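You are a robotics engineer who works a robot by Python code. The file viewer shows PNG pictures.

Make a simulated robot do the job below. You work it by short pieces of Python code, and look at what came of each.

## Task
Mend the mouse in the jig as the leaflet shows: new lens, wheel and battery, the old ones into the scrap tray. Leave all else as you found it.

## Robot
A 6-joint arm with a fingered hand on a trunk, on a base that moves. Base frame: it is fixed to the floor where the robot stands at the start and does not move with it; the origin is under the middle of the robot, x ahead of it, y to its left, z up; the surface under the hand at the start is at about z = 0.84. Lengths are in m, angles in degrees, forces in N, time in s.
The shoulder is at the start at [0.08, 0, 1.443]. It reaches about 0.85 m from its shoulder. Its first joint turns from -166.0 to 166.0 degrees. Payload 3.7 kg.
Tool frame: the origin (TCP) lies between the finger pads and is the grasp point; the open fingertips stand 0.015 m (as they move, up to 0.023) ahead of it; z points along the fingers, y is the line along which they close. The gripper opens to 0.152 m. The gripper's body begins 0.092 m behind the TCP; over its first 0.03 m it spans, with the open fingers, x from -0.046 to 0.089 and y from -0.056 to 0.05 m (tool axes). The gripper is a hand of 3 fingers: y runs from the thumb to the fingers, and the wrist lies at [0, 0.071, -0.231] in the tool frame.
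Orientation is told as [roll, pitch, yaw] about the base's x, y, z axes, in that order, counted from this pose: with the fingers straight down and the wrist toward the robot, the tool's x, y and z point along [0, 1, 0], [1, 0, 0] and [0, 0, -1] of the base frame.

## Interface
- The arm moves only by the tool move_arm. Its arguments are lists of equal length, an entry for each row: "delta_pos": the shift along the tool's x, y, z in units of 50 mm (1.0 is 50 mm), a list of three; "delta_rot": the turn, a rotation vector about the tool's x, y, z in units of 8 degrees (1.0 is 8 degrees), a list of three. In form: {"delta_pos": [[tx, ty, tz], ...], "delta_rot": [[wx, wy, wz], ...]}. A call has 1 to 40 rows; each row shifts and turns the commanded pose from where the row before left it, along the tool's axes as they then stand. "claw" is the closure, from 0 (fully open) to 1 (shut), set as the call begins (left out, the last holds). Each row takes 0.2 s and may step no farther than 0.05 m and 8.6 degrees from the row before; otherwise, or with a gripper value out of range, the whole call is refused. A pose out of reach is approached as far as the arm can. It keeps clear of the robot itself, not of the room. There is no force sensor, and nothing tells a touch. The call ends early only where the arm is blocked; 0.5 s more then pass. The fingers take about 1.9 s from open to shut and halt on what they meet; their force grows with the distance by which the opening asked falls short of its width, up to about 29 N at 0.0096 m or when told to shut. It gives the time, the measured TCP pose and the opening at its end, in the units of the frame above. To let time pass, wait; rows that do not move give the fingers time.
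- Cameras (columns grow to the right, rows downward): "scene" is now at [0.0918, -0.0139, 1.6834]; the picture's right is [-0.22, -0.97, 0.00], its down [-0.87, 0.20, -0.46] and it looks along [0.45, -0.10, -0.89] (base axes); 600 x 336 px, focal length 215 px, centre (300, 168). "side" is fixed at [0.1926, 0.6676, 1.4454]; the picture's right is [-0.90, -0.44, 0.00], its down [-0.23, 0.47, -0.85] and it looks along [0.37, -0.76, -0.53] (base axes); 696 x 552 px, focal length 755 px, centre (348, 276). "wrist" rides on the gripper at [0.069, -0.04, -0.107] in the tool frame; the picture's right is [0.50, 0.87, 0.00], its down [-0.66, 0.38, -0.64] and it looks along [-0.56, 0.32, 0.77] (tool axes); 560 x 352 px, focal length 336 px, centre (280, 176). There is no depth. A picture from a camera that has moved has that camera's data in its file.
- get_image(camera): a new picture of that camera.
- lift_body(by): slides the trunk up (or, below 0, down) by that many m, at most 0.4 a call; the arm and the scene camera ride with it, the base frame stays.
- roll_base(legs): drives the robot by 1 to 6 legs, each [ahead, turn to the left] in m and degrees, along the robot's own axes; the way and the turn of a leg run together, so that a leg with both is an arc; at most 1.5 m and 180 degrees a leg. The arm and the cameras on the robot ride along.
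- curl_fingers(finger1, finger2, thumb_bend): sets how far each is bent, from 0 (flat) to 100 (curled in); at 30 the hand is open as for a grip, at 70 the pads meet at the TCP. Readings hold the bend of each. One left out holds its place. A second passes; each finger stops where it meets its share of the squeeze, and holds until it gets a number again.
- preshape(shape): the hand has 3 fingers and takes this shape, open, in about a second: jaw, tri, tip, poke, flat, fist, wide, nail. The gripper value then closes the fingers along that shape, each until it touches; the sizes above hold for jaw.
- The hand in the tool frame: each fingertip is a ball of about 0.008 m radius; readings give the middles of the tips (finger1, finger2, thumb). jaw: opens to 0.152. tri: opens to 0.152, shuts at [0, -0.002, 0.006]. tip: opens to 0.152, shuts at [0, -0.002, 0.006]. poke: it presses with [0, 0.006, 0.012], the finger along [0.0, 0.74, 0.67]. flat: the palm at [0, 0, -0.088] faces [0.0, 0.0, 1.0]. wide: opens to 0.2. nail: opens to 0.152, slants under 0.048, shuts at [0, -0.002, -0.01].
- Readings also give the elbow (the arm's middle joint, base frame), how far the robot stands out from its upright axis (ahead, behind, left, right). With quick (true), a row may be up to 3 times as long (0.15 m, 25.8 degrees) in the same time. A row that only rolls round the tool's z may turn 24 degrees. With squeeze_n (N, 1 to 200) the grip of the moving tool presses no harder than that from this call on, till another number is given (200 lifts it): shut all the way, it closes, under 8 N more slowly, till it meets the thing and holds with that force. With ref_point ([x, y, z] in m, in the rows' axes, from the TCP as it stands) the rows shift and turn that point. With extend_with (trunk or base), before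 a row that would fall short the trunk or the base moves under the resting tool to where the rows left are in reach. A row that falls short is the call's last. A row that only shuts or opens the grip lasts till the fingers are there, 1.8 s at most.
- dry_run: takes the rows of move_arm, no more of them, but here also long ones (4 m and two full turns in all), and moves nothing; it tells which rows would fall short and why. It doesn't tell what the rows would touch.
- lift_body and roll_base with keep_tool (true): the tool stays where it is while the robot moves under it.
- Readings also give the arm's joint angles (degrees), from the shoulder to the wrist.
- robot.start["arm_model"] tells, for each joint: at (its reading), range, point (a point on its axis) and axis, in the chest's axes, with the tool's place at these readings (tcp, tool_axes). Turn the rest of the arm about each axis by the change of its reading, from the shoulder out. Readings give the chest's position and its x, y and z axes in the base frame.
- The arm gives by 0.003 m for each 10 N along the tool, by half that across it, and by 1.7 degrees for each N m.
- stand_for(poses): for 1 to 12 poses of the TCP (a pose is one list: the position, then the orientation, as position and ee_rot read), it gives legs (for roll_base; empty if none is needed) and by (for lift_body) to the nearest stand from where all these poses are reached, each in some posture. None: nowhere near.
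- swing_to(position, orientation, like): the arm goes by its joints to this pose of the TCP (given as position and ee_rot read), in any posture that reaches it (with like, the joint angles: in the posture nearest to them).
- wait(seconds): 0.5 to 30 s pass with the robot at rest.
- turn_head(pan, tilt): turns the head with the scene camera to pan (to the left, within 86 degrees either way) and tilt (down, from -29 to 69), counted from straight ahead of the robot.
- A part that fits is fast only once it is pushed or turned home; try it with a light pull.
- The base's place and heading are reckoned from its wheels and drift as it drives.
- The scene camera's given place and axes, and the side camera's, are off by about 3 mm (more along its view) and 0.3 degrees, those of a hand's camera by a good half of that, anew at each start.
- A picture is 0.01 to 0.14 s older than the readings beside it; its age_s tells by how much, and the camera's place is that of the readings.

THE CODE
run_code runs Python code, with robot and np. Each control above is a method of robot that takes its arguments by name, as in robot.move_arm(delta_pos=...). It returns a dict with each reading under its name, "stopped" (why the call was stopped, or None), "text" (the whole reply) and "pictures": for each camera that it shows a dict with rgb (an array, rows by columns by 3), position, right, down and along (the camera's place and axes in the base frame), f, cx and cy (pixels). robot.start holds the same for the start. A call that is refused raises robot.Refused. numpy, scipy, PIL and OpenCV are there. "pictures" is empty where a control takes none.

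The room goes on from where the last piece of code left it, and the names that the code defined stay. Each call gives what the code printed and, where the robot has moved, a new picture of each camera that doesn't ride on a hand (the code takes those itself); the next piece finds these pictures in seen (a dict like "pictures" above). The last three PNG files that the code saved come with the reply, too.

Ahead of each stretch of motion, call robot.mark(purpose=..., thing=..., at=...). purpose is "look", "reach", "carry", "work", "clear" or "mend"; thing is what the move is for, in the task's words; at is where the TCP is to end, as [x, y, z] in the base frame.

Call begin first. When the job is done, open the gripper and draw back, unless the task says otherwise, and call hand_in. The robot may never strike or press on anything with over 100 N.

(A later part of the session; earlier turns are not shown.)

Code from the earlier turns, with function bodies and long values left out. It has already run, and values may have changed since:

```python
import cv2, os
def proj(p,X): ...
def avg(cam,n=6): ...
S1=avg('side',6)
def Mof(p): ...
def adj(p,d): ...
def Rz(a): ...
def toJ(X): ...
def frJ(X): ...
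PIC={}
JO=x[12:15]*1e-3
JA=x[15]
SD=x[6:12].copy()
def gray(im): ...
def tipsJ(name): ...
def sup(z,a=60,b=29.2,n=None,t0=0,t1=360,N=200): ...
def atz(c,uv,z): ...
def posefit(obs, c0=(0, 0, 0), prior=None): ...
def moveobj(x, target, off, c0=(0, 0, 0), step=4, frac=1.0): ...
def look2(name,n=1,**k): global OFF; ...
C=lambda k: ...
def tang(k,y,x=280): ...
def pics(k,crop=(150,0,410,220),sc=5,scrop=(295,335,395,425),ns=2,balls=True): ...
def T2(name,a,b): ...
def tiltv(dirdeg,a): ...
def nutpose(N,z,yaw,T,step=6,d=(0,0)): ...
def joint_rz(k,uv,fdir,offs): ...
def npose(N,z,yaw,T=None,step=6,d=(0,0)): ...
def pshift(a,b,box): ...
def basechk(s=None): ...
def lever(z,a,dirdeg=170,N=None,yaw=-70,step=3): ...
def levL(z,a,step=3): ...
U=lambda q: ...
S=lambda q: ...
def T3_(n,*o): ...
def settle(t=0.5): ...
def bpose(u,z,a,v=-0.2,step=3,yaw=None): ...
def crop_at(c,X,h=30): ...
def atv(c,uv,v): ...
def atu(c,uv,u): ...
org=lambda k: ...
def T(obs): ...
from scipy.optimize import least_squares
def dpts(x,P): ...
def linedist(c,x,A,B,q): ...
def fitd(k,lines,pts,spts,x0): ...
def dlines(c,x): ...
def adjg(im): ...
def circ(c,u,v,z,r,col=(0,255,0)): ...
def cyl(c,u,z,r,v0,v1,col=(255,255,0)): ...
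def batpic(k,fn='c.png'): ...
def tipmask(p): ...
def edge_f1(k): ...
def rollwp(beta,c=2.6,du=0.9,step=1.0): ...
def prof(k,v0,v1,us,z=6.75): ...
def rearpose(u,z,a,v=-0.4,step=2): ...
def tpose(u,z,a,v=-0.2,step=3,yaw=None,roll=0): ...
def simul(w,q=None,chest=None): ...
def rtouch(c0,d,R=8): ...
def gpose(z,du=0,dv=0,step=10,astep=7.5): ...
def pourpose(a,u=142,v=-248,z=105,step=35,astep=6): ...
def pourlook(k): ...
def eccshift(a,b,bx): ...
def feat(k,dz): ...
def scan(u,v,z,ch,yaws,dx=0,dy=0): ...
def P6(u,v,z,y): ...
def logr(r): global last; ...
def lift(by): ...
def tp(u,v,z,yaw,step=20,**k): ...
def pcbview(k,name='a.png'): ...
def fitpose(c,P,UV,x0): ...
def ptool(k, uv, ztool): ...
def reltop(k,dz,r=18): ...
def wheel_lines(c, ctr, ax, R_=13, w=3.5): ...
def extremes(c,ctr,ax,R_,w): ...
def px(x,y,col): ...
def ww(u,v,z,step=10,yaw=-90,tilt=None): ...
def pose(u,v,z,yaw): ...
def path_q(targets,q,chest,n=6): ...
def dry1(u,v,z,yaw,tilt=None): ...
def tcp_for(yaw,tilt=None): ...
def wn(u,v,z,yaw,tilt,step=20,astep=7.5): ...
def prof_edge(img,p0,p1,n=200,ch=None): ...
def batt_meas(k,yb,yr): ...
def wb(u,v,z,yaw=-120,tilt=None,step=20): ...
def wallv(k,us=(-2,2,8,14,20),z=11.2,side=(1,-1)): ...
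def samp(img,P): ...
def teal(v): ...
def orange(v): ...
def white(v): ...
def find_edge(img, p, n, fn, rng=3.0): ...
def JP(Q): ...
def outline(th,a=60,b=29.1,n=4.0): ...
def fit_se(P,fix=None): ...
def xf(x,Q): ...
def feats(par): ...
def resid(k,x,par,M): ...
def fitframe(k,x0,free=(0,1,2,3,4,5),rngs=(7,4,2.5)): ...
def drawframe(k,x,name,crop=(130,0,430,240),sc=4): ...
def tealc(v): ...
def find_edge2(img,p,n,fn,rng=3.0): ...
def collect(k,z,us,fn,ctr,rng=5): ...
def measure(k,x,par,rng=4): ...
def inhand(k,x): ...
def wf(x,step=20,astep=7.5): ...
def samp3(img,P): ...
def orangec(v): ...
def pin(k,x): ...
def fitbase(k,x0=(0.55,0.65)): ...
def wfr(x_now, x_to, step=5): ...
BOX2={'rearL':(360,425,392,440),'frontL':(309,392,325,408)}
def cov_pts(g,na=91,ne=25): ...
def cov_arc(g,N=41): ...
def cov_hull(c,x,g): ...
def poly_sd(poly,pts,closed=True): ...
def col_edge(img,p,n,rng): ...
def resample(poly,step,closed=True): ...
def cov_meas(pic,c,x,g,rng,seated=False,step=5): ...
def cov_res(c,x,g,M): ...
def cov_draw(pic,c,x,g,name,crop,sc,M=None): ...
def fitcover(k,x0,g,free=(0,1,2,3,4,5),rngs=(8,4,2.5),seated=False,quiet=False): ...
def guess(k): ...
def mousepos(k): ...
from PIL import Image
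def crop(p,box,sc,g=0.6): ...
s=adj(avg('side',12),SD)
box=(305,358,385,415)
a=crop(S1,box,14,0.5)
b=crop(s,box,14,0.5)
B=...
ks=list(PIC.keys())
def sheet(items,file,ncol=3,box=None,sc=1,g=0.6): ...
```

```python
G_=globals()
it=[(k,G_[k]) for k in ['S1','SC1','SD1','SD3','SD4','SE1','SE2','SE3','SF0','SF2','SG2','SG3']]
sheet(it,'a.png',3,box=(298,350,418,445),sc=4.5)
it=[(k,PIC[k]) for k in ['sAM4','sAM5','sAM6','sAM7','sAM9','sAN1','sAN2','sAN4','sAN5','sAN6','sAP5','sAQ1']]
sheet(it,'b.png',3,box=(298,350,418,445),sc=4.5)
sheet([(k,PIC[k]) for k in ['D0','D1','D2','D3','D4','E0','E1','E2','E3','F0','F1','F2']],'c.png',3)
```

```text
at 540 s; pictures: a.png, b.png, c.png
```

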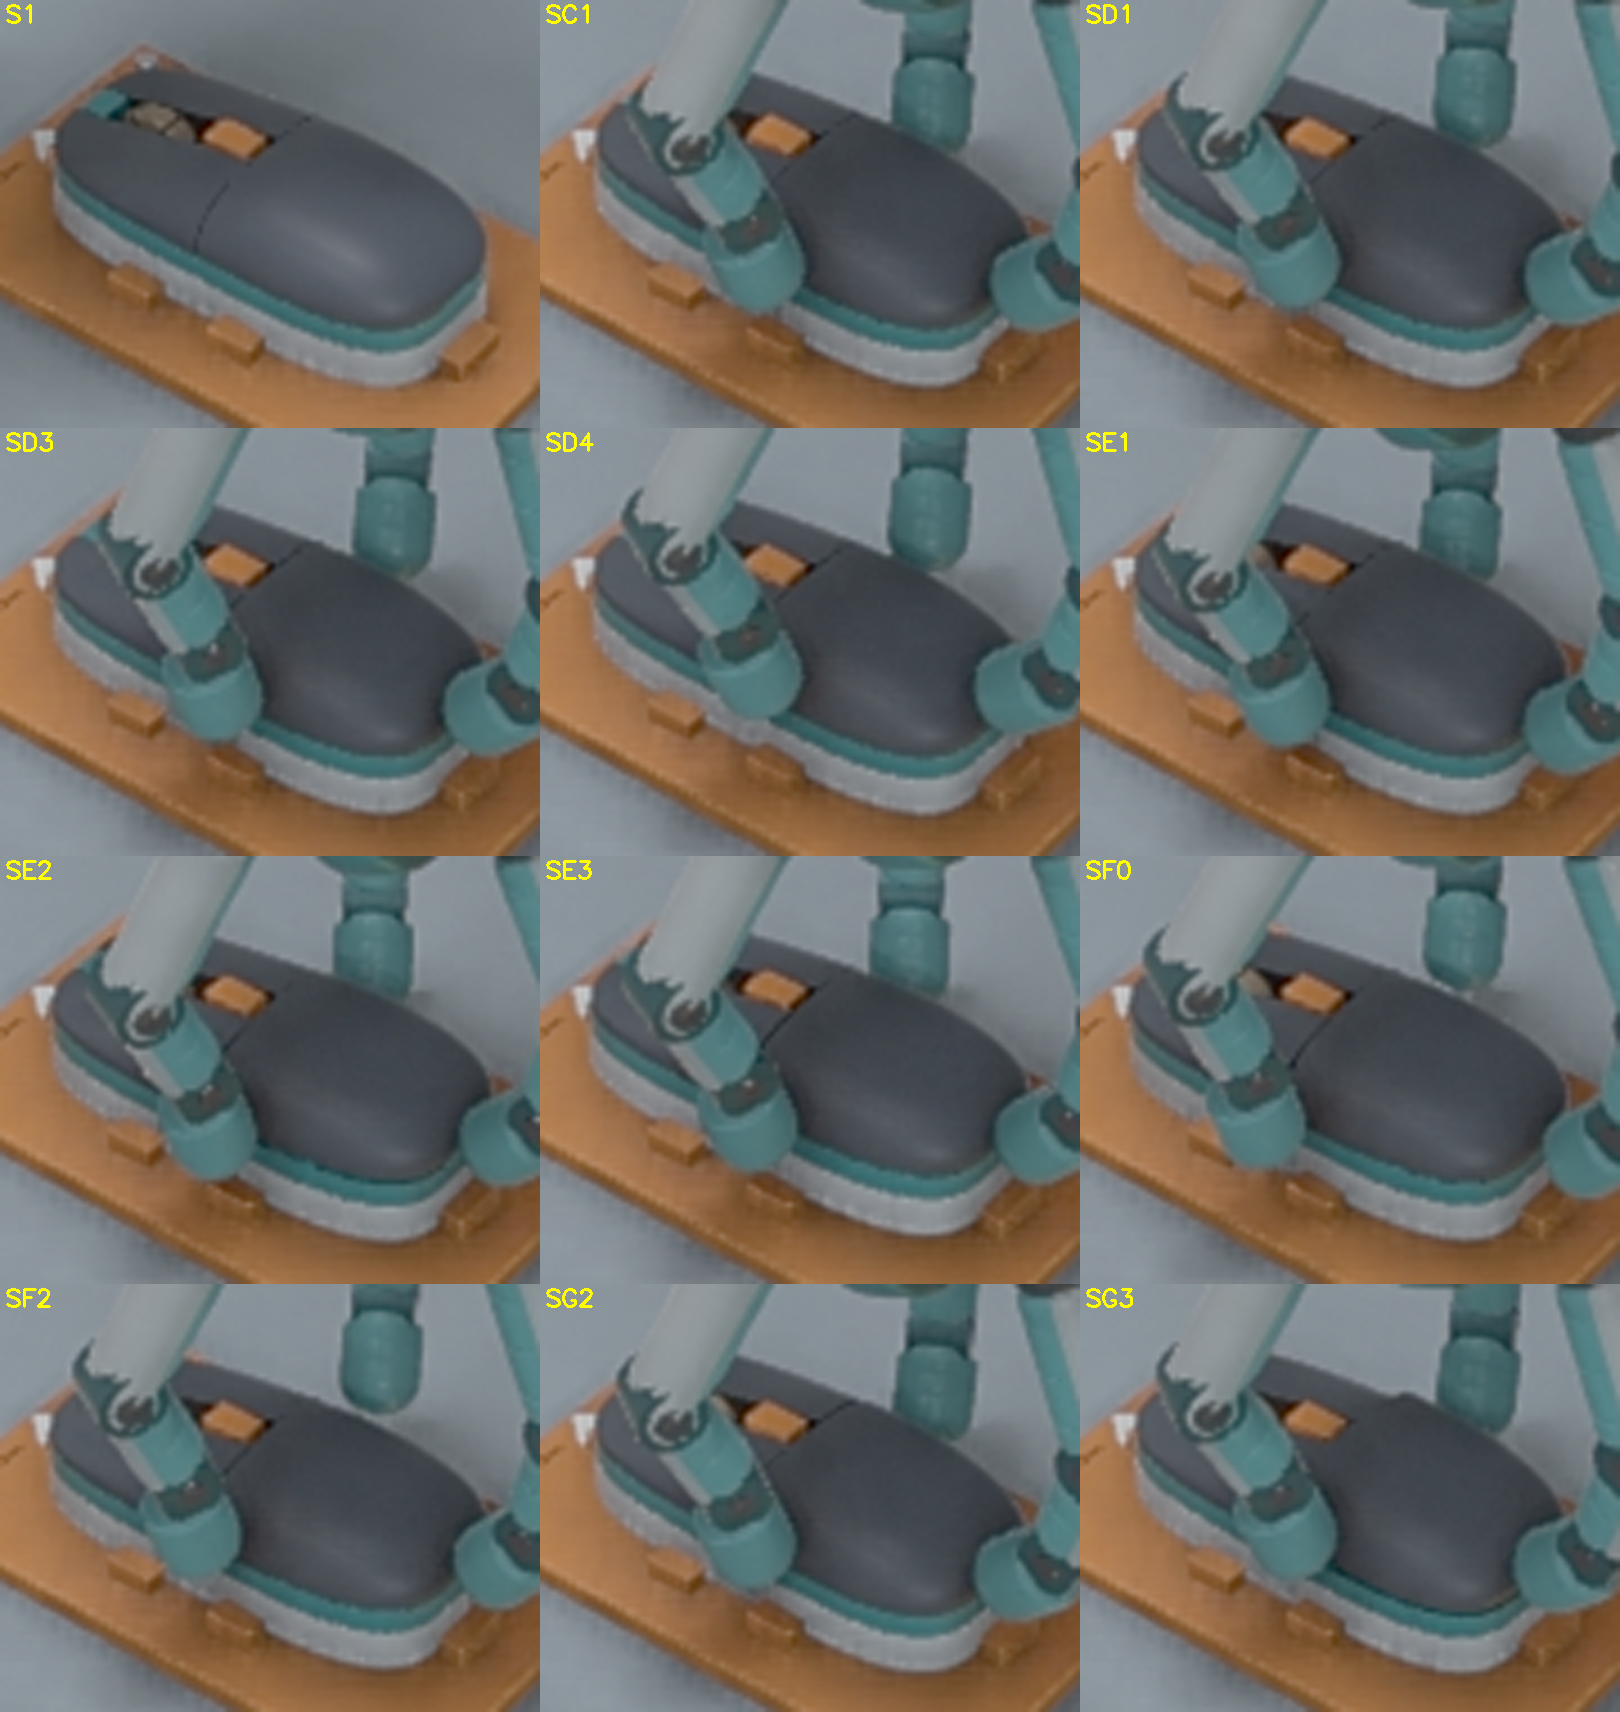

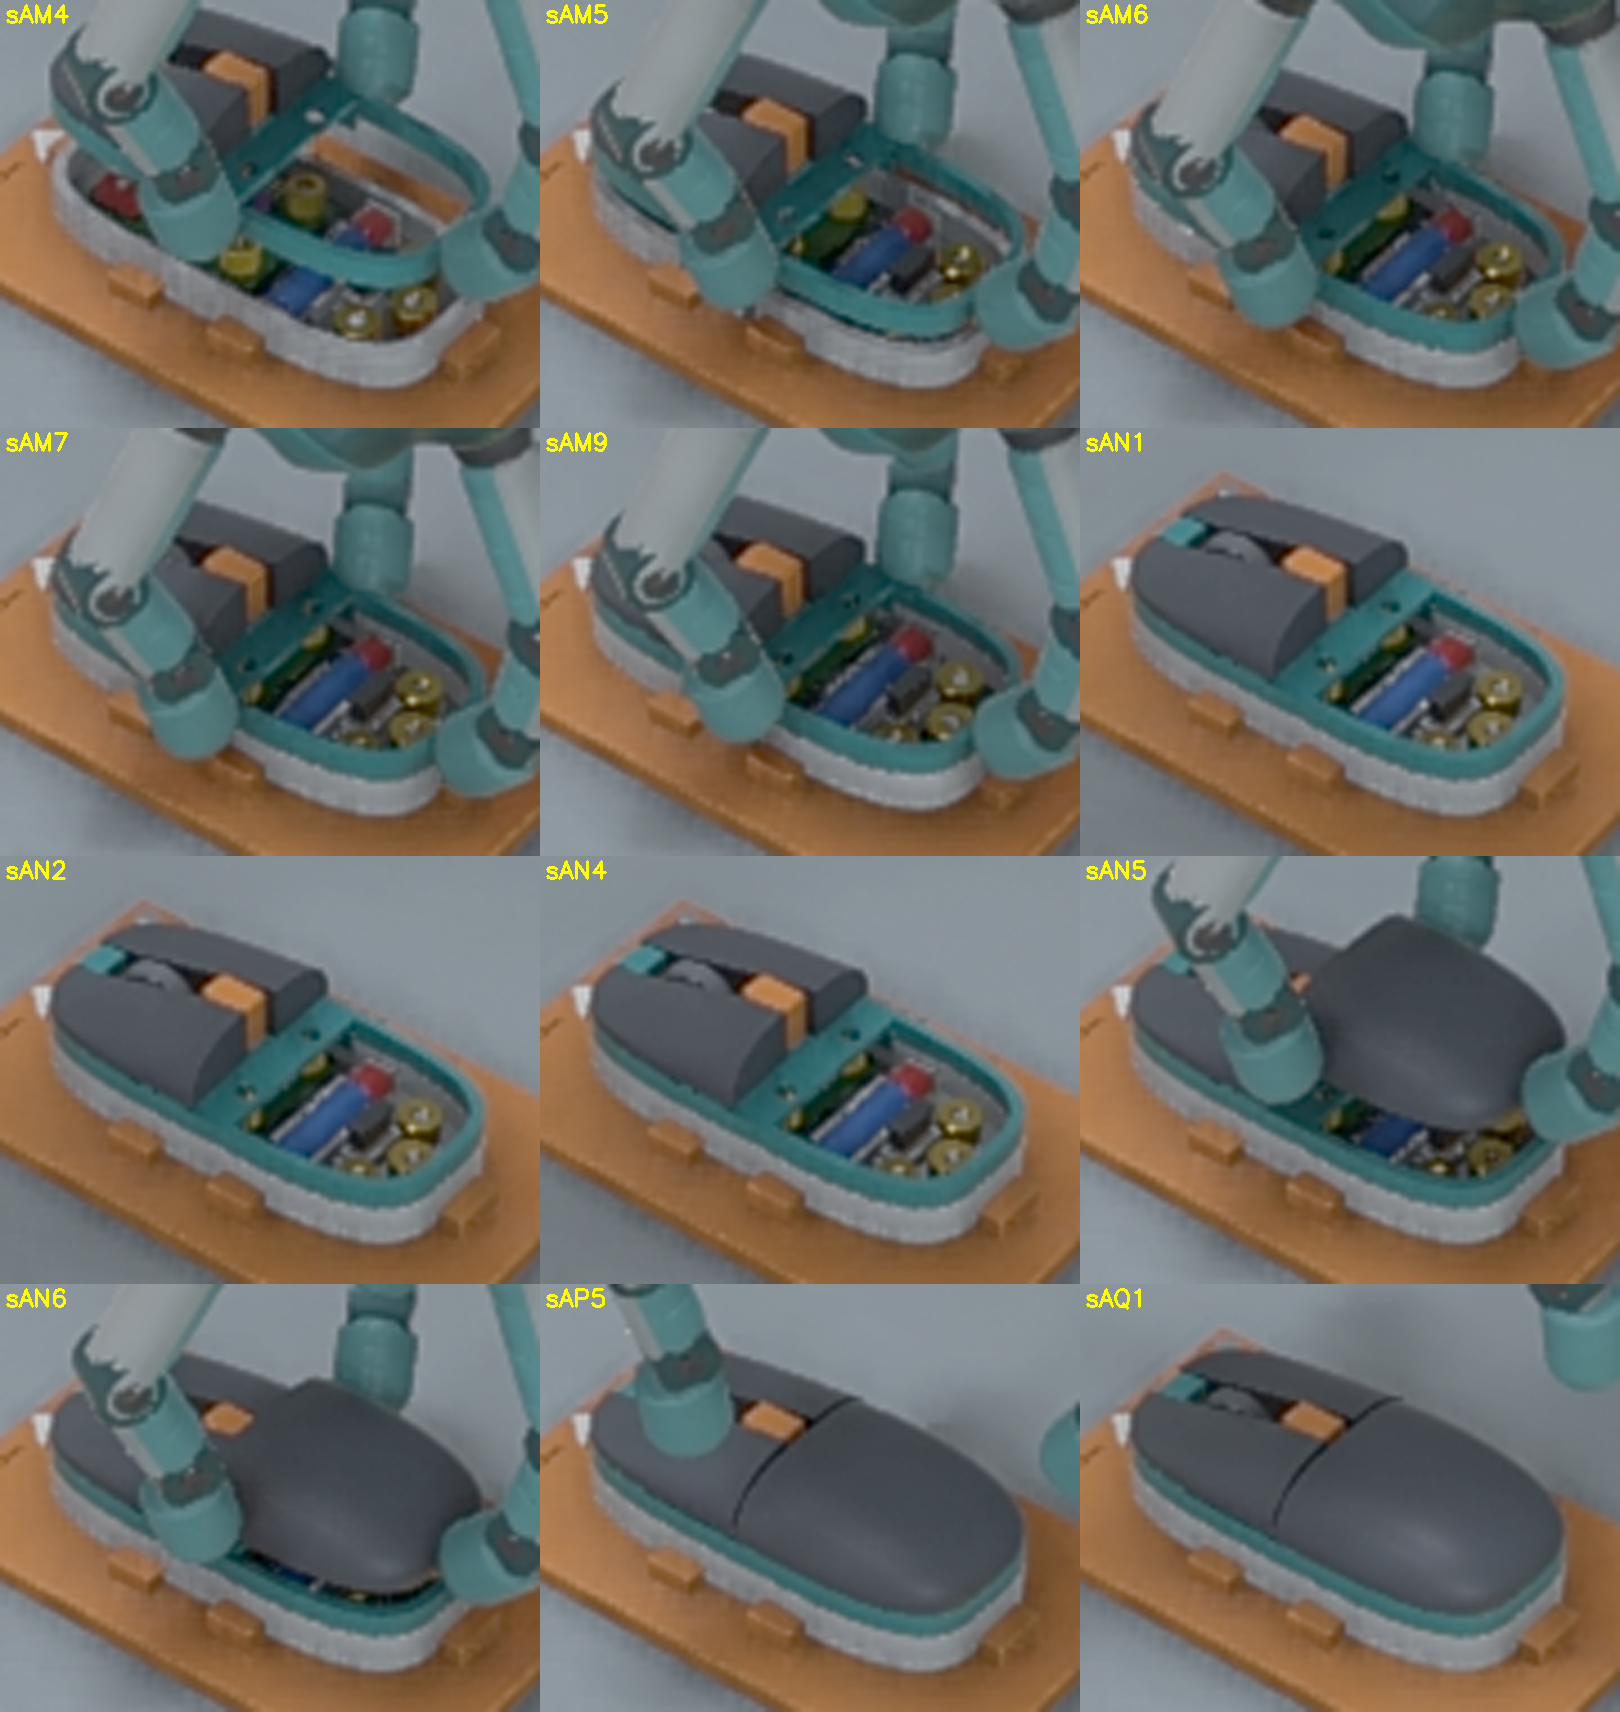

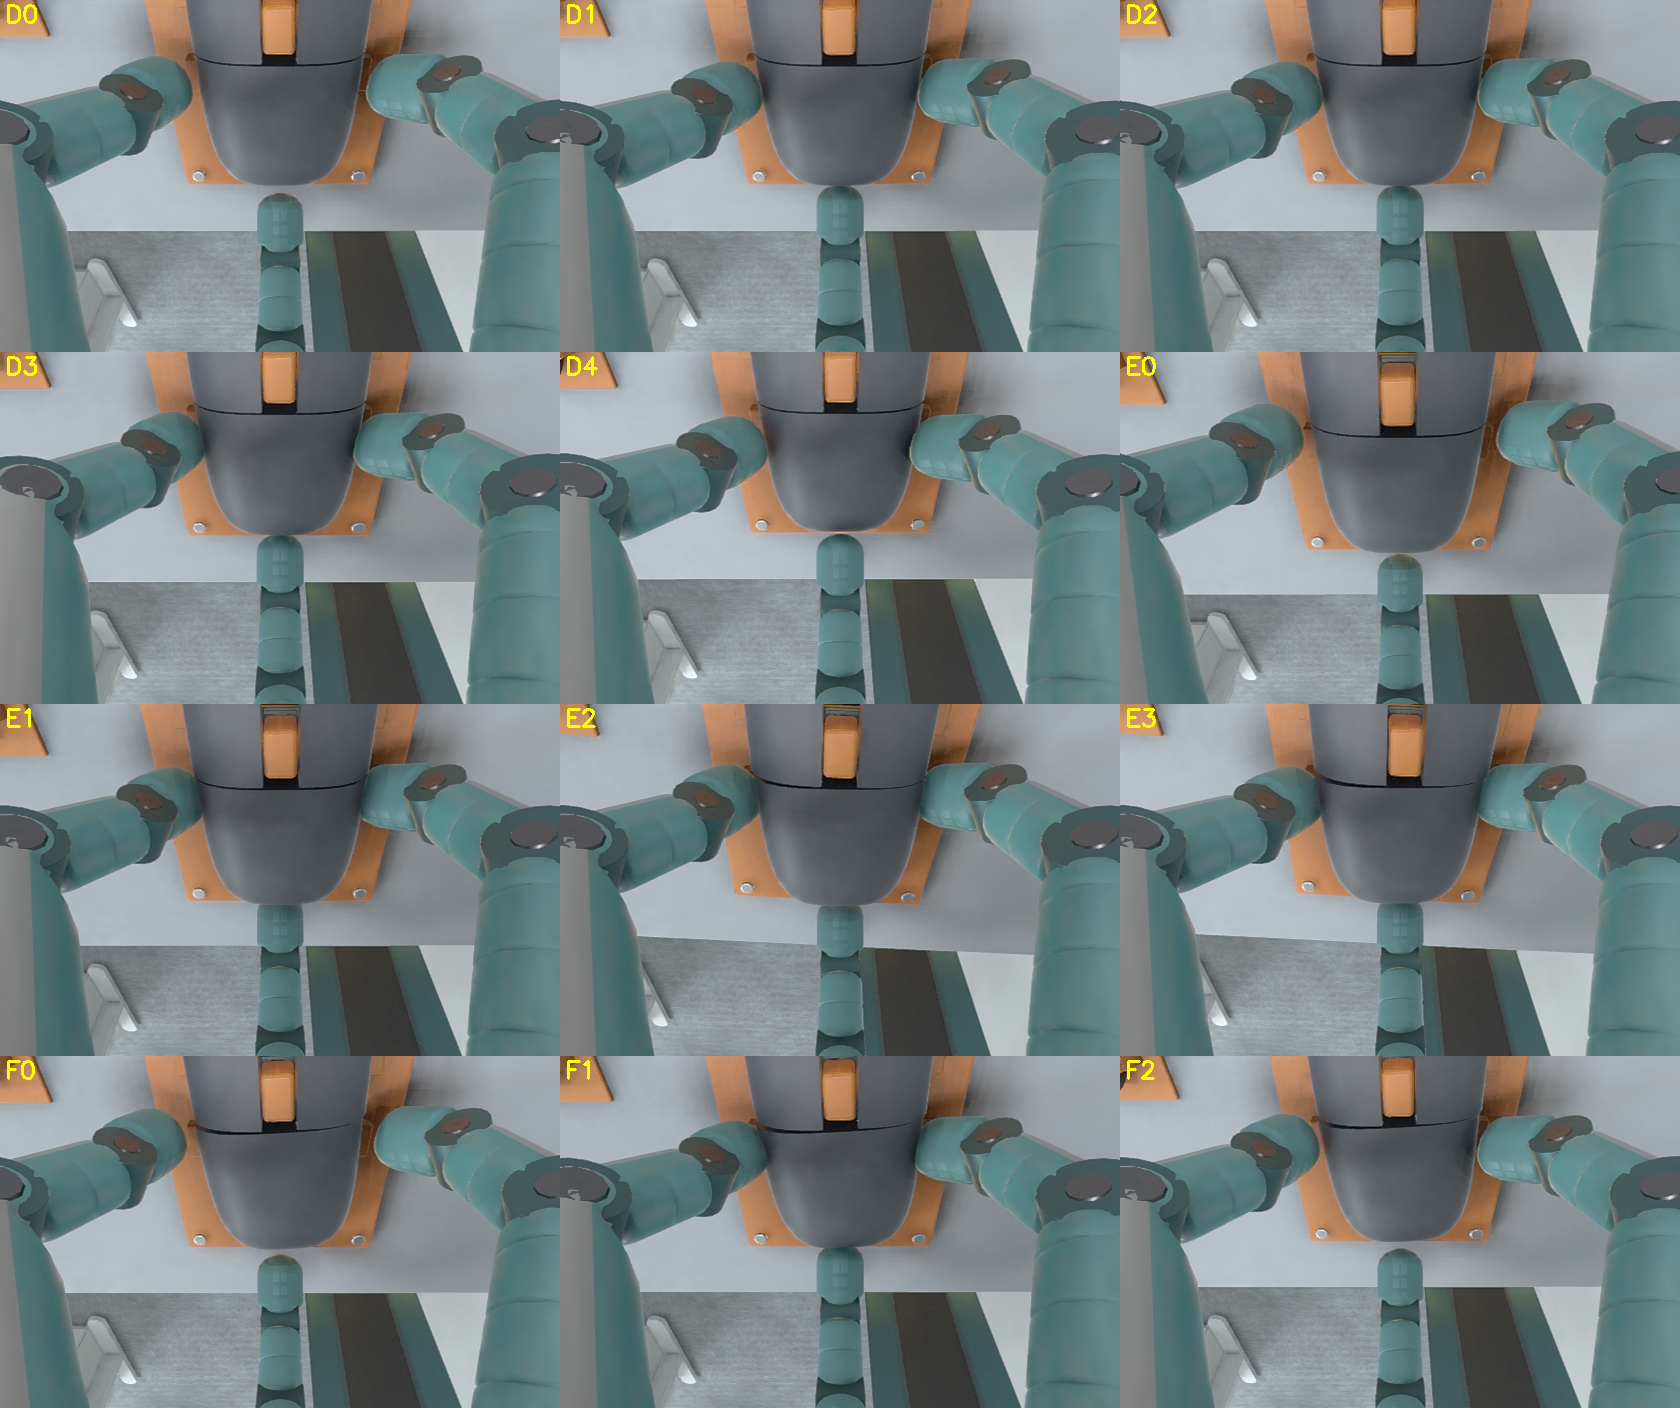

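```python
it=[(k,G_[k]) for k in ['SG4','Sx','SH1','SH3','SI0','SI3','SI4','Ss','SI6','SI7','SI8']]+[('sAN1',PIC['sAN1'])]
sheet(it,'a.png',3,box=(298,350,418,445),sc=4.5)
sheet([(k,PIC[k]) for k in ['G4','H0','H1','H2','H3','I0','I1','I2','I3','I4','I5','I6','I7','I8','J0']],'c.png',3)
```

```text
at 540 s; pictures: a.png, c.png
```

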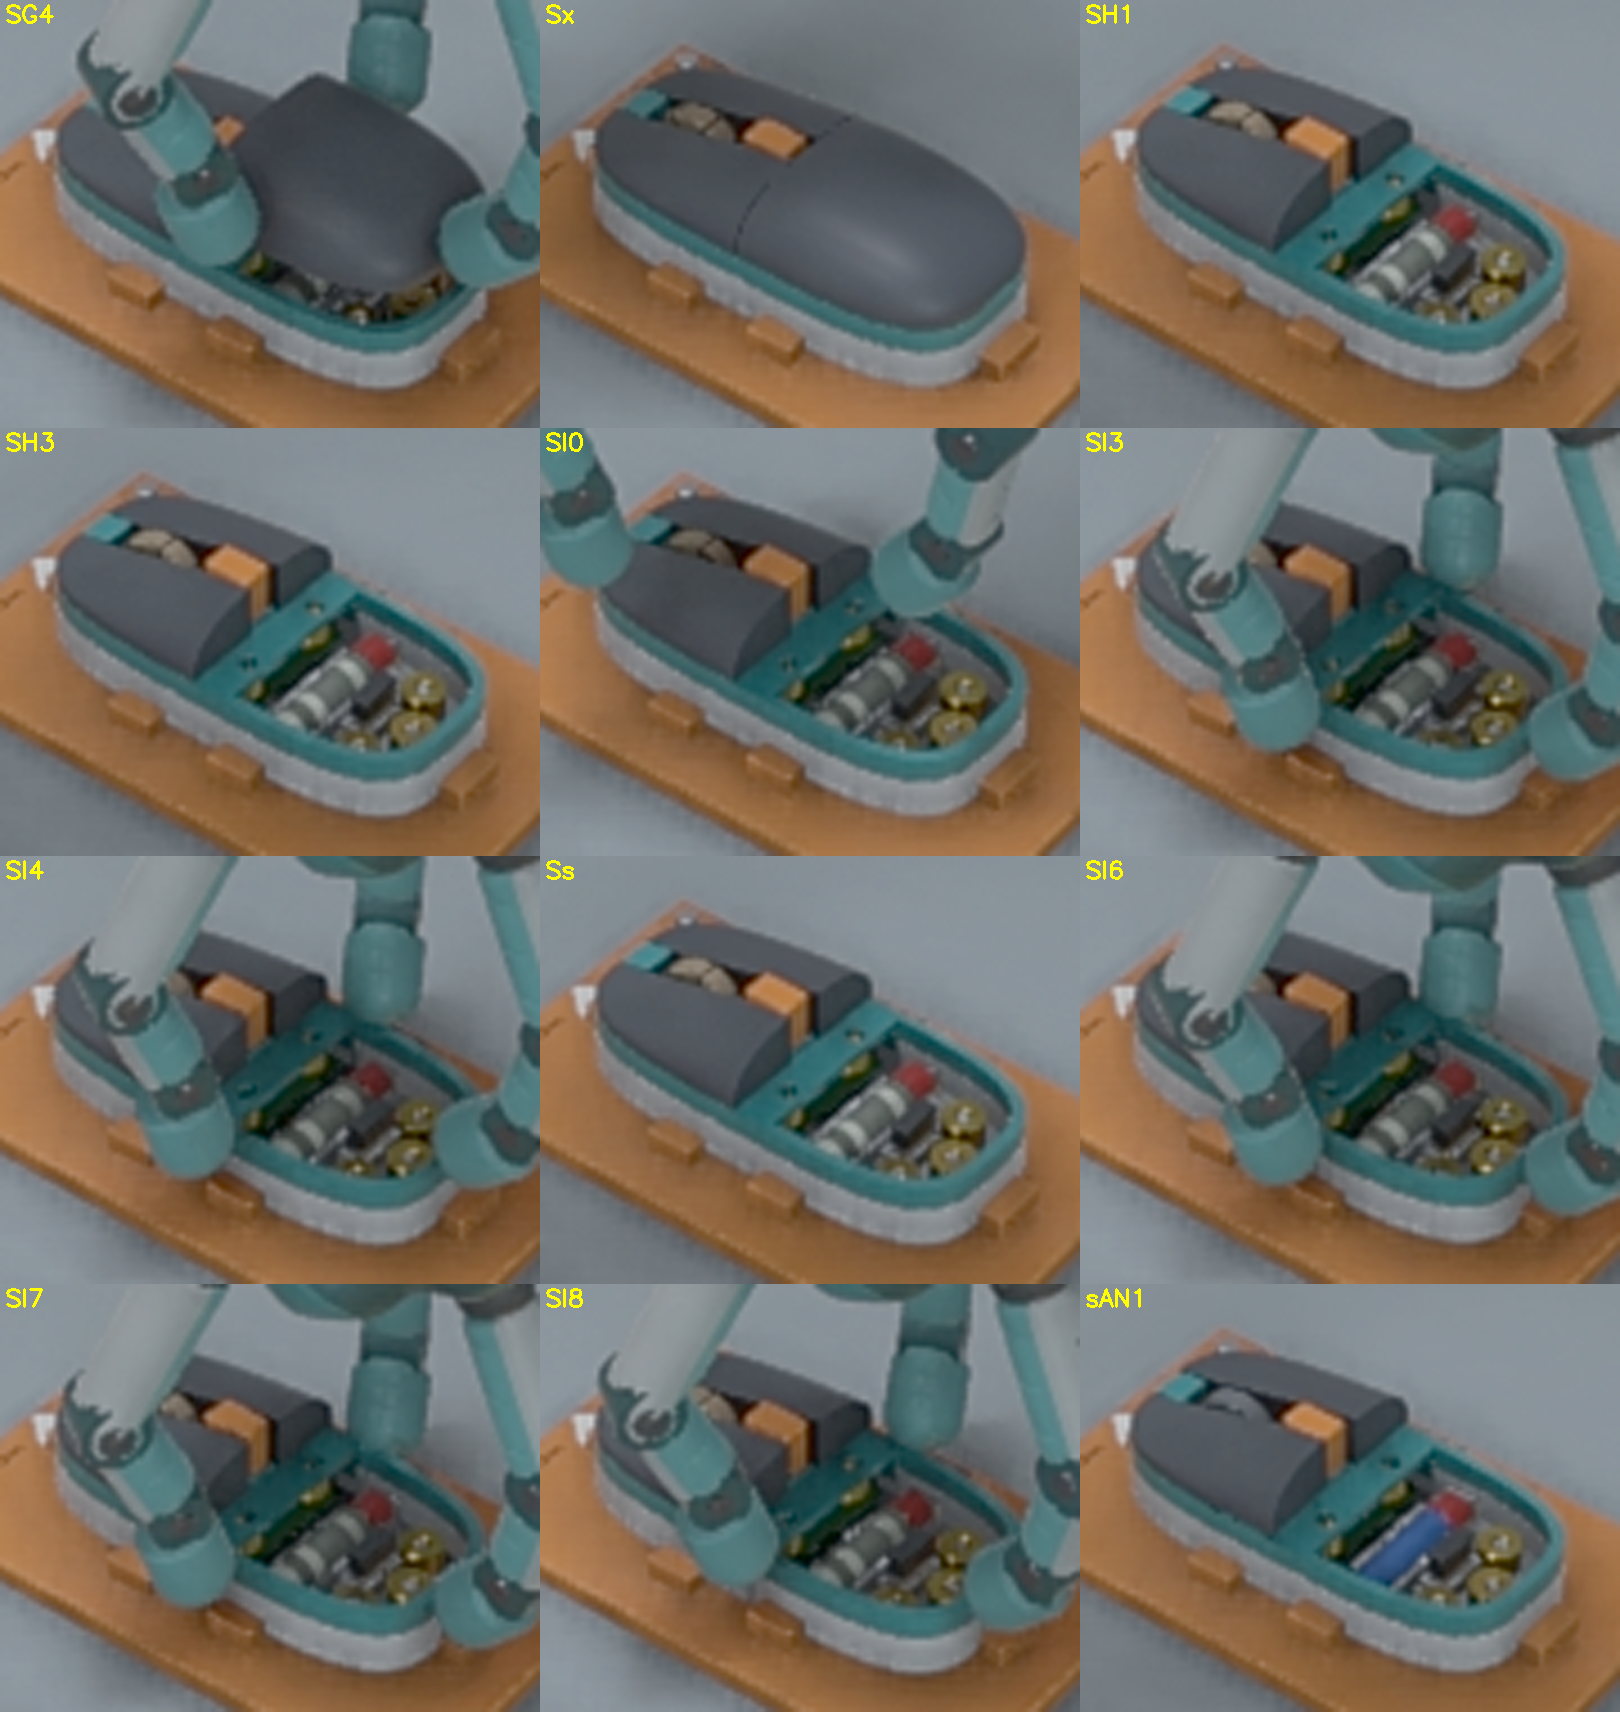

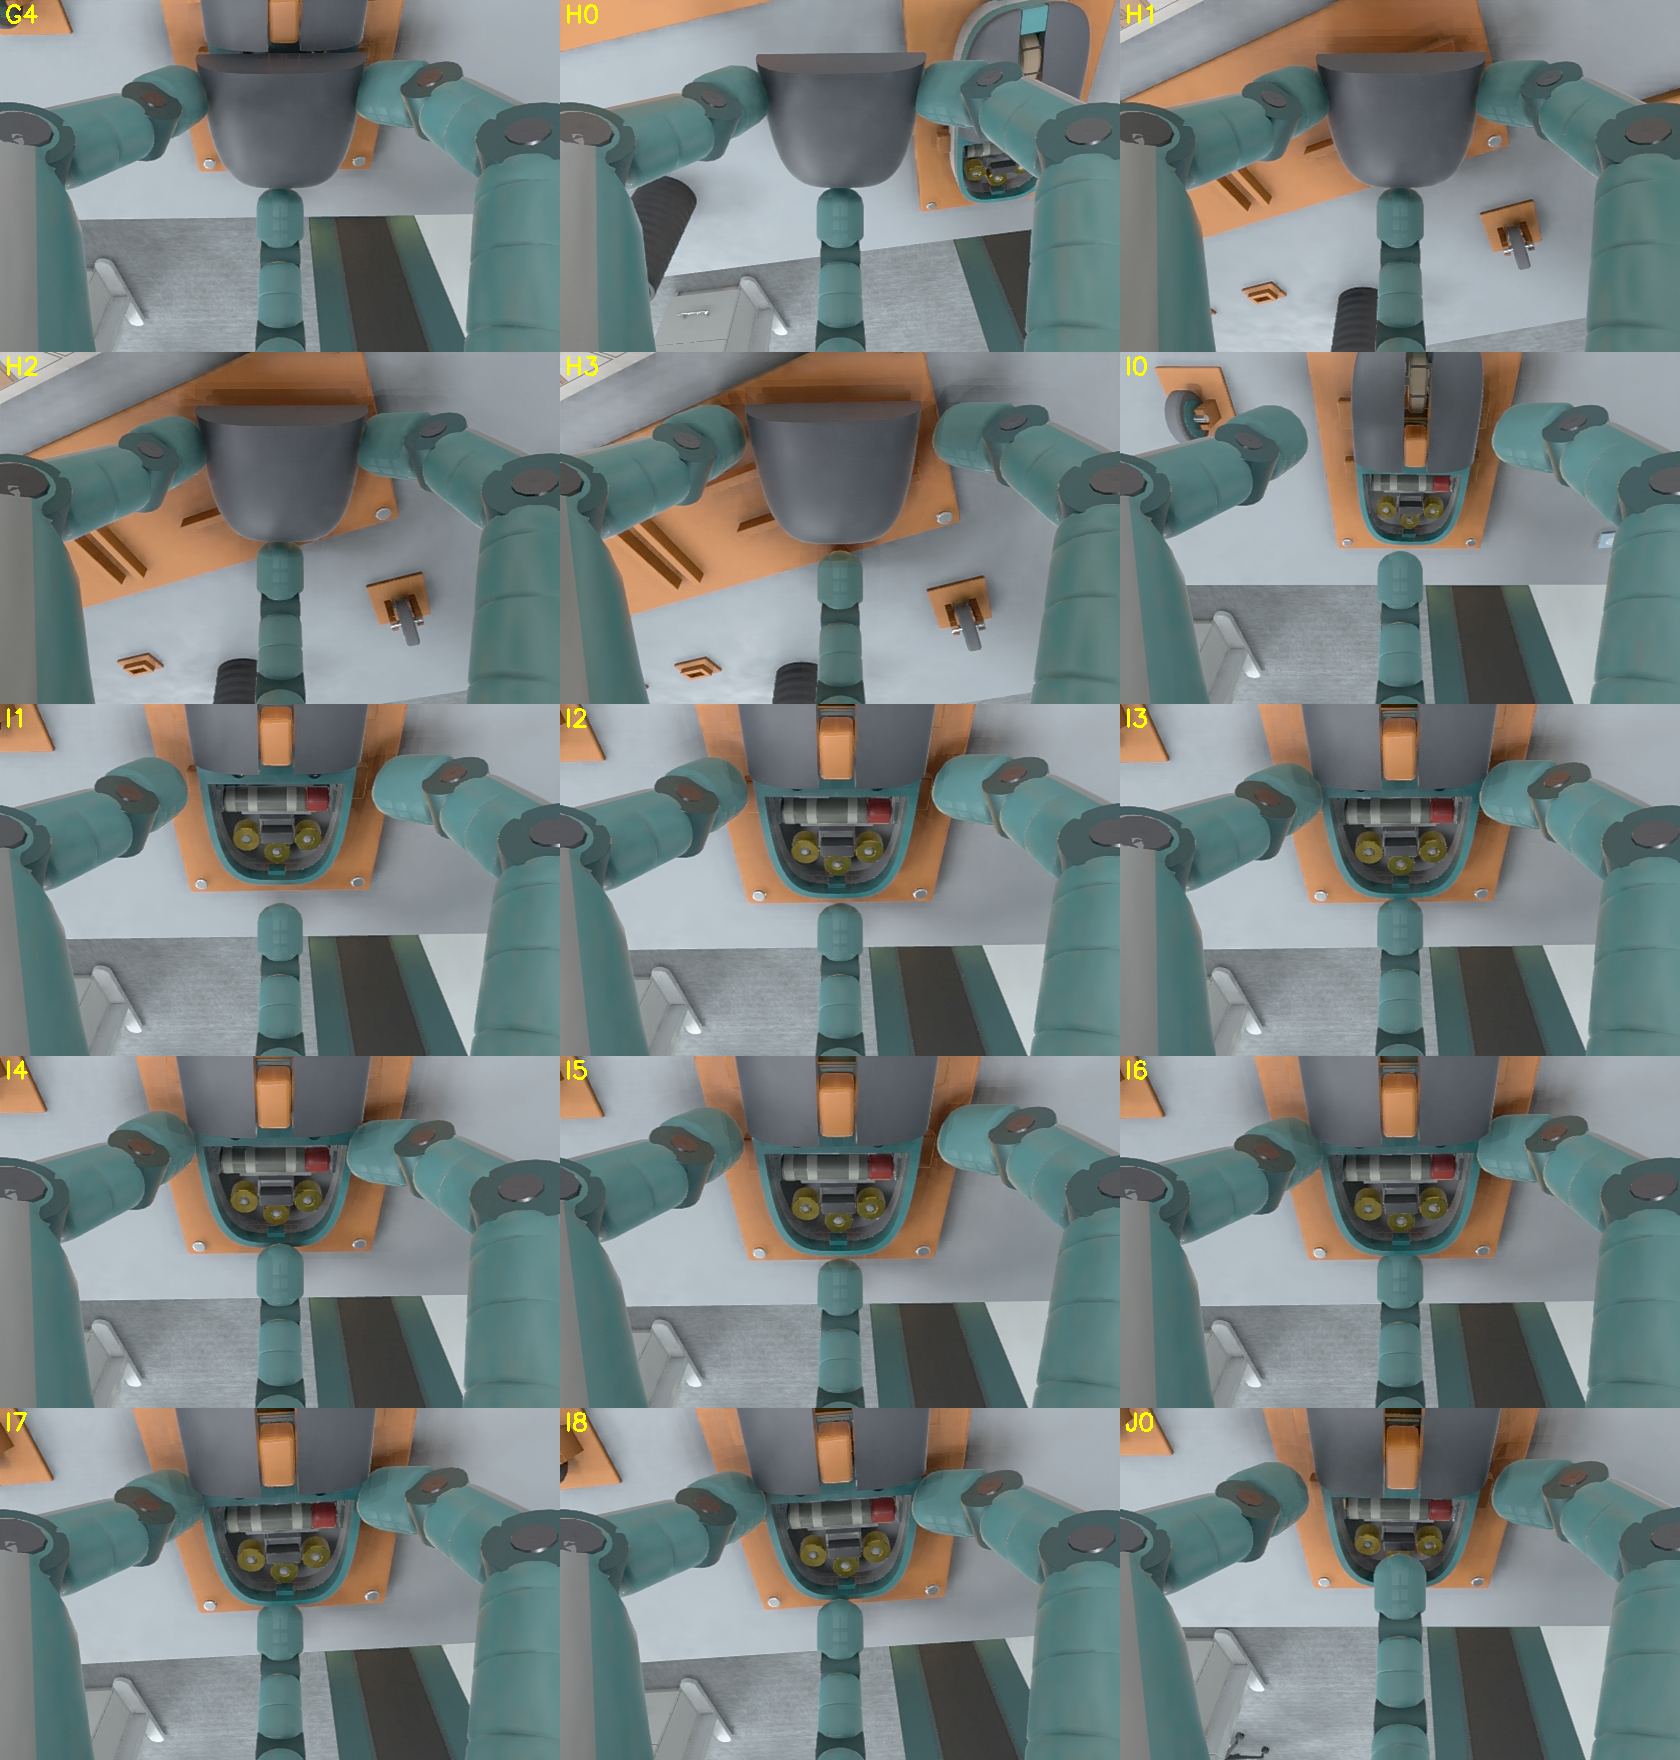

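```python
bef=dict(rgb=np.mean([G_[k]['rgb'].astype(float) for k in ('SH1','SH3','Ss')],0).astype(np.uint8))
aft=dict(rgb=np.mean([PIC[k]['rgb'].astype(float) for k in ('sAN1','sAN2','sAN4')],0).astype(np.uint8))
box=(305,358,385,415)
a=crop(bef,box,14,0.5);b=crop(aft,box,14,0.5)
for im in (a,b):
    for x in range(0,im.shape[1],140): im[:,x]=(255,255,0)
    for y in range(0,im.shape[0],140): im[y,:]=(255,255,0)
Image.fromarray(np.vstack([a,b])).save('a.png')
def ecc(A,Bb,box):
    x0,y0,x1,y1=box
    from scipy.ndimage import map_coordinates,gaussian_filter
    A=gaussian_filter(A['rgb'].astype(float),(0.6,0.6,0));Bb=gaussian_filter(Bb['rgb'].astype(float),(0.6,0.6,0))
    yy,xx=np.mgrid[y0:y1,x0:x1].astype(float);T=A[y0:y1,x0:x1]
    def f(p):
        I=np.stack([map_coordinates(Bb[...,c],[yy+p[1],xx+p[0]],order=3) for c in range(3)],-1)
        return (I*p[2]+p[3]-T).ravel()
    s=least_squares(f,[0,0,1,0],diff_step=None,loss='soft_l1',f_scale=3,x_scale=[1,1,.1,10]);return s.x[:2].round(2).tolist()
B={'rearL':BOX2['rearL'],'frontL':BOX2['frontL'],'orange':(342,374,360,390),'teal':(314,367,328,378),'Rrear':(361,372,376,386),'Lrear':(340,390,354,407),'holeL':(349,398,358,406),'holeR':(363,385,373,394),'framerear':(392,395,410,425),'Rfront':(320,361,338,369),'Lfront':(307,374,318,388)}
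print({k:ecc(bef,aft,b) for k,b in B.items()})
```

```text
{'rearL': [-0.08, -0.19], 'frontL': [-1.13, 0.36], 'orange': [-0.66, 0.0], 'teal': [-1.36, 0.62], 'Rrear': [-0.87, -0.57], 'Lrear': [-0.99, -0.08], 'holeL': [-0.64, -0.05], 'holeR': [-0.75, 0.16], 'framerear': [-0.27, -0.19], 'Rfront': [-0.22, -0.07], 'Lfront': [-0.78, 0.16]}
at 540 s; pictures: a.png
```

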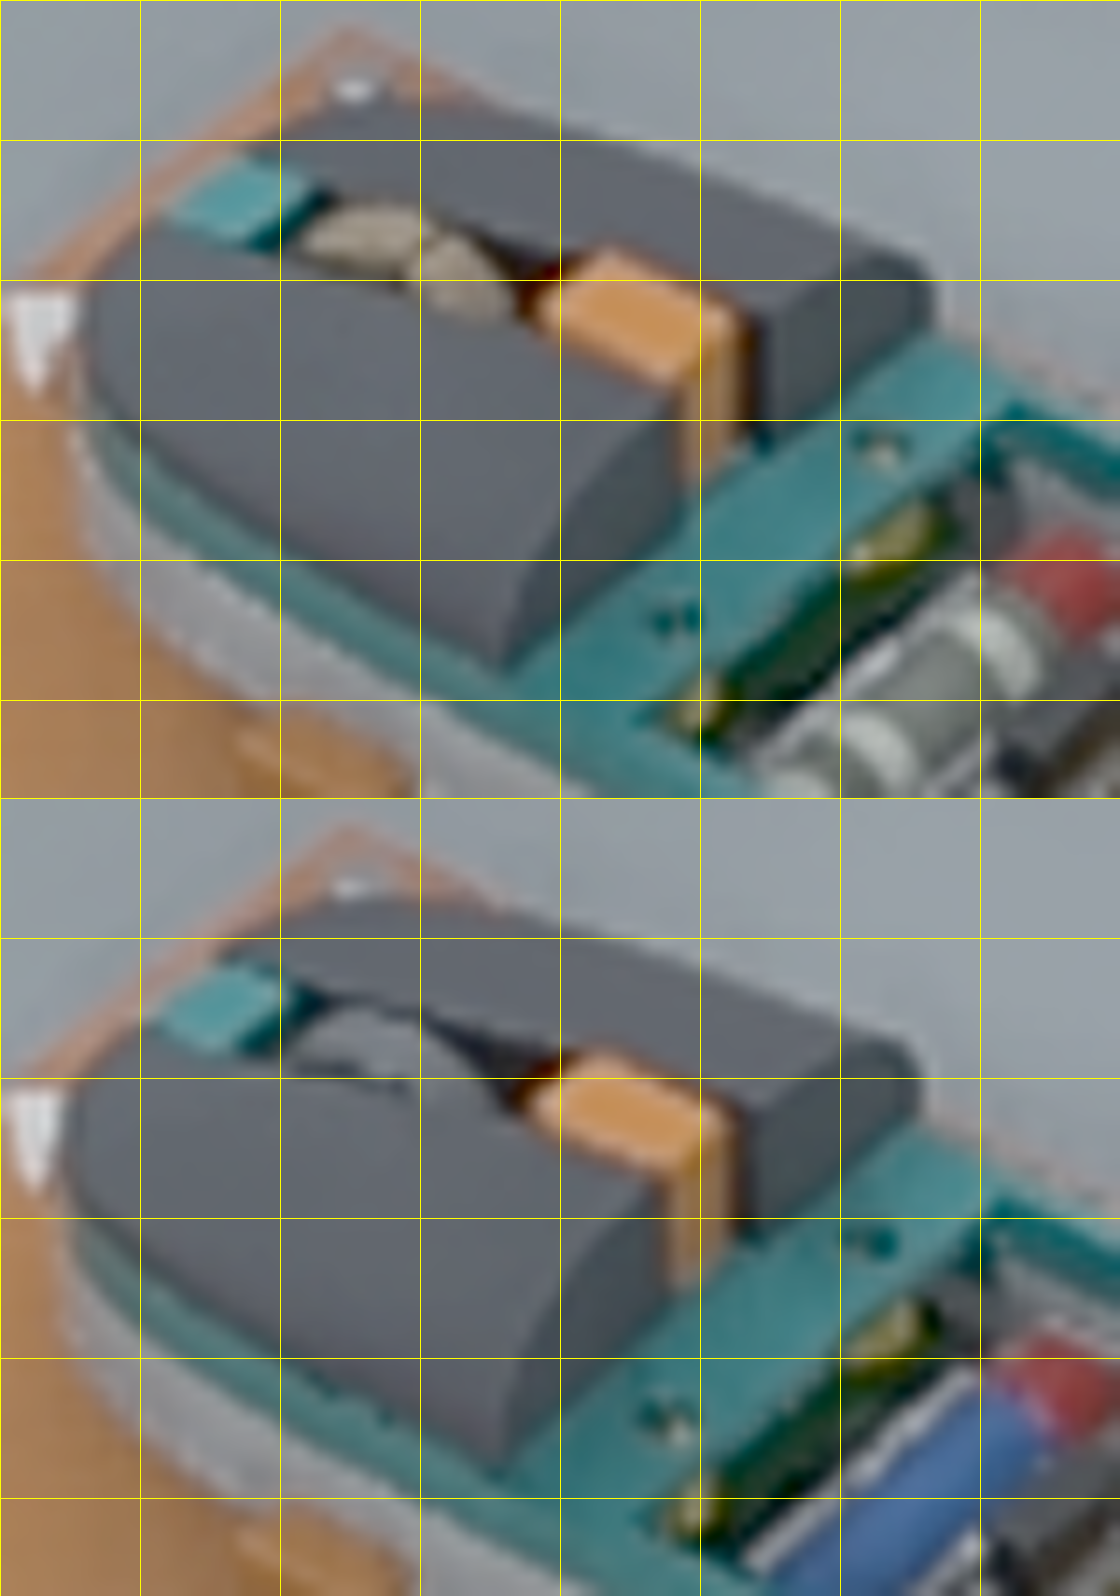

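```python
from scipy.ndimage import map_coordinates
def rectJ(k,z,u0,u1,v0,v1,res=0.1):
    c=C(k);us=np.arange(u1,u0,-res);vs=np.arange(v1,v0,-res)
    U,V=np.meshgrid(us,vs,indexing='ij')
    P=np.stack([U,V,np.full_like(U,z)],-1).reshape(-1,3)
    W=JO+ (P*1e-3)@Rz(JA).T
    px=proj(c,W)
    im=np.stack([map_coordinates(PIC[k]['rgb'][...,i].astype(float),[px[:,1]-0.5,px[:,0]-0.5],order=3) for i in range(3)],-1).reshape(len(us),len(vs),3)
    return (np.clip(im/255,0,1)**0.6*255).astype(np.uint8)
print(JO, frJ([0,0,0]))
ims=[]
for k in ['A1','A2','E0','I1','I2','I5','J0','AM6','AM7','AN0','AP2','AP5']:
    im=rectJ(k,33,-8,8,-30,30,0.07).copy()
    for u in range(-8,9,2):
        y=int((8-u)/0.07);im[min(y,im.shape[0]-1),::4]=(255,255,0) if u else (255,0,0)
    cv2.putText(im,k,(5,22),cv2.FONT_HERSHEY_SIMPLEX,0.8,(255,255,0),2);ims.append(im)
Image.fromarray(np.vstack([np.hstack([ims[i],ims[i+6]]) for i in range(6)])).save('a.png')
```

```text
[0.477  0.0599 0.85  ] [0.477  0.0599 0.85  ]
at 540 s; pictures: a.png
```

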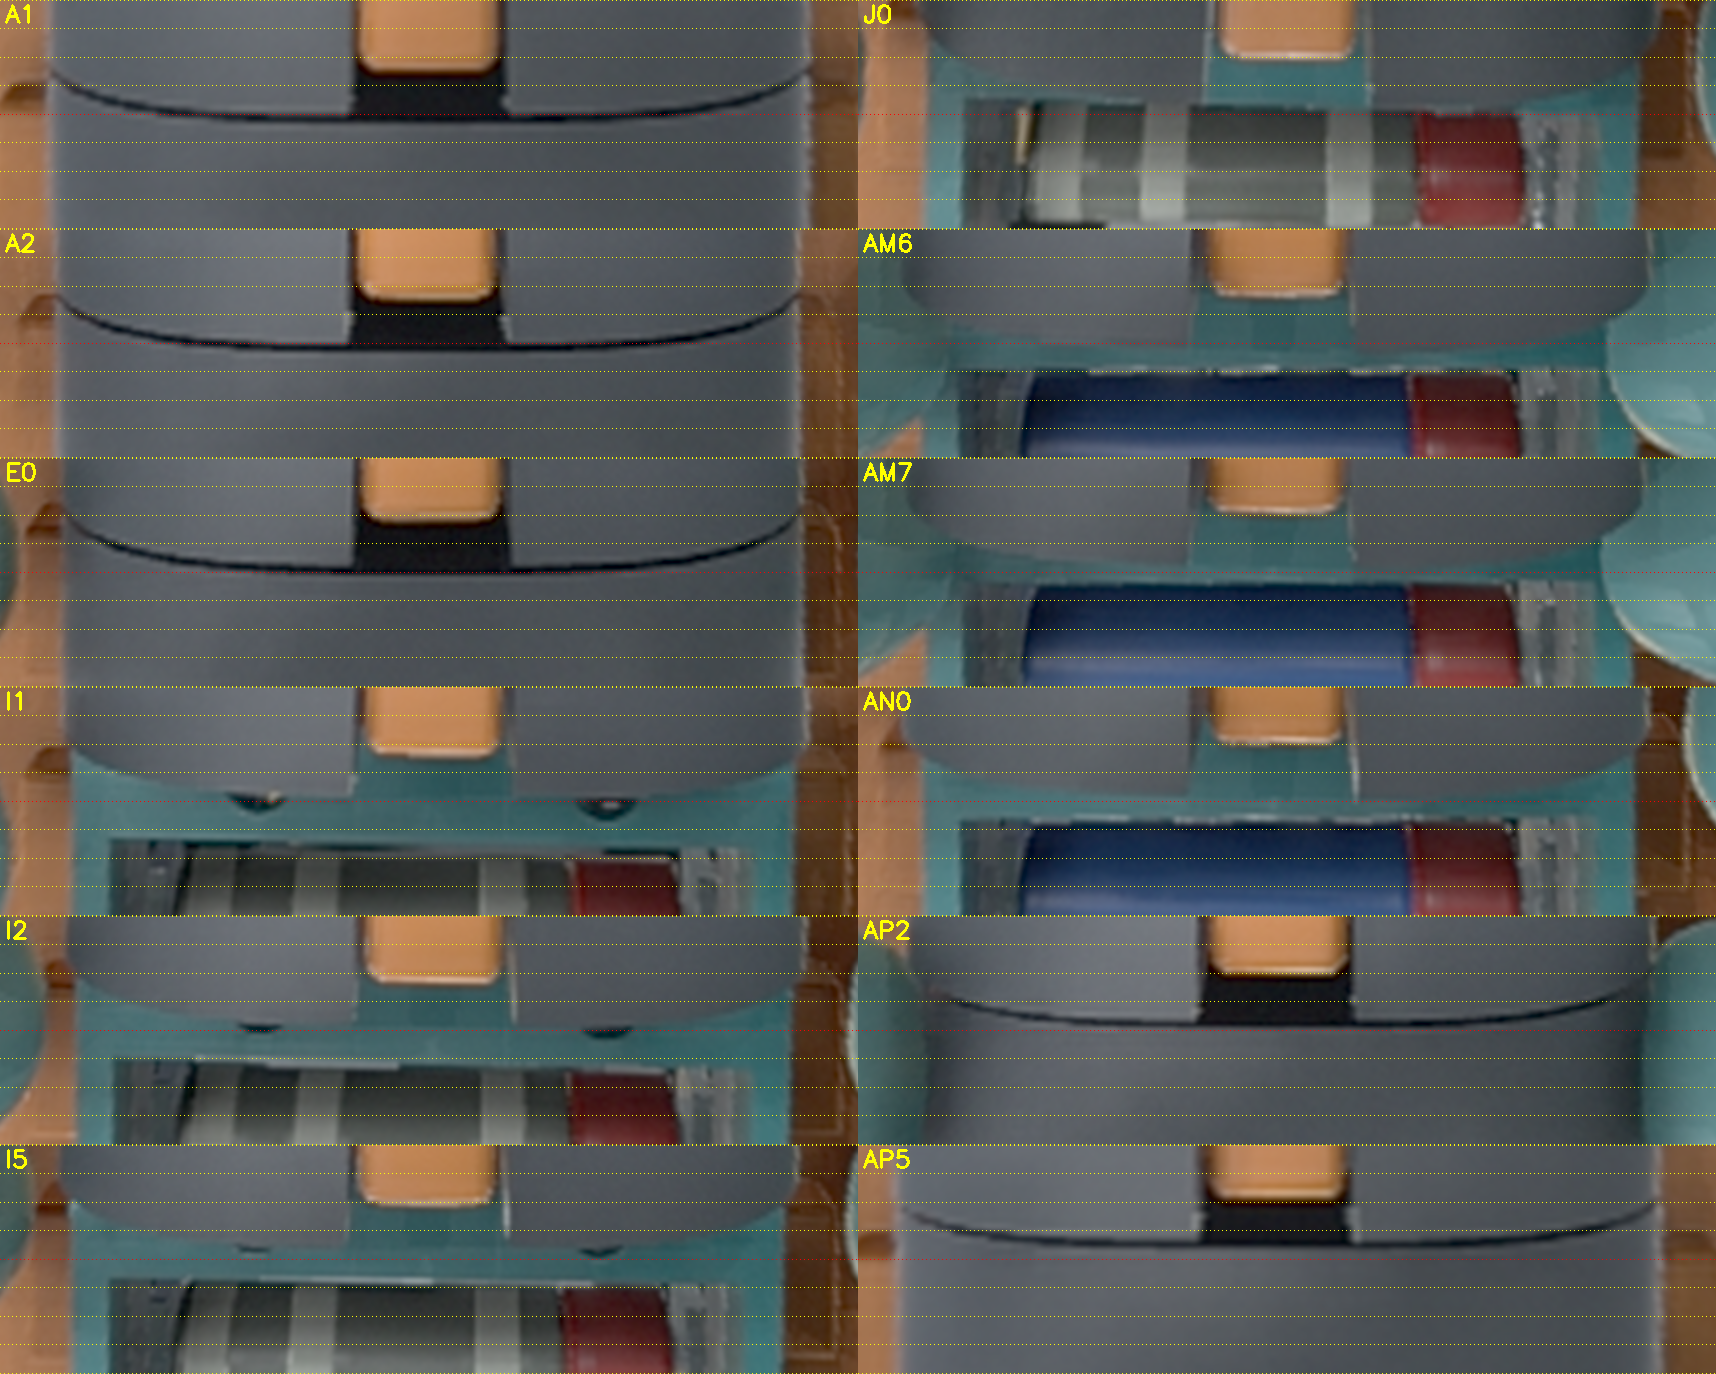

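```python
now=PIC['sAQ1']
B2={k:B[k] for k in ('rearL','frontL','teal','Rfront','Lfront')};B2['orange']=(342,374,353,385)
print('aft->now',{k:ecc(aft,now,b) for k,b in B2.items()})
print('S1->now',{k:ecc(S1,now,b) for k,b in B2.items()})
print('S1->bef',{k:ecc(S1,bef,b) for k,b in B2.items()})
box=(305,358,385,415)
L=[crop(p,box,10,0.5) for p in (S1,bef,aft,now)]
for im in L:
    for x in range(0,im.shape[1],100): im[::3,x]=(255,255,0)
    for y in range(0,im.shape[0],100): im[y,::3]=(255,255,0)
Image.fromarray(np.vstack([np.hstack([L[0],L[3]]),np.hstack([L[1],L[2]])])).save('a.png')
ims=[]
for k in ['I0','AQ1']:
    im=rectJ(k,31,-8,50,-32,32,0.08).copy()
    for u in range(-5,50,5):
        y=int((50-u)/0.08);im[min(y,im.shape[0]-1),::4]=(255,255,0) if u else (255,0,0)
    for v in range(-30,31,5):
        x=int((32-v)/0.08);im[::4,x]=(255,255,0) if v else (255,0,0)
    cv2.putText(im,k,(5,22),cv2.FONT_HERSHEY_SIMPLEX,0.8,(255,255,0),2);ims.append(im)
Image.fromarray(np.hstack(ims)).save('b.png')
print(toJ(C('I0')['position']),toJ(C('AQ1')['position']))
```

```text
aft->now {'rearL': [0.04, -0.07], 'frontL': [-0.11, -0.24], 'teal': [0.12, -0.1], 'Rfront': [-0.12, -0.17], 'Lfront': [-0.1, -0.0], 'orange': [-0.07, -0.07]}
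S1->now {'rearL': [-0.42, 0.08], 'frontL': [-0.21, 0.4], 'teal': [-0.5, 0.06], 'Rfront': [-0.52, -0.09], 'Lfront': [-0.8, 0.02], 'orange': [-0.32, -0.2]}
S1->bef {'rearL': [-0.51, 0.25], 'frontL': [1.04, 0.28], 'teal': [0.59, -0.52], 'Rfront': [-0.2, 0.08], 'Lfront': [0.23, -0.05], 'orange': [0.26, -0.06]}
[ 81.5556   7.0546 168.0218] [ 91.4857   0.9394 202.9957]
at 540 s; pictures: a.png, b.png
```

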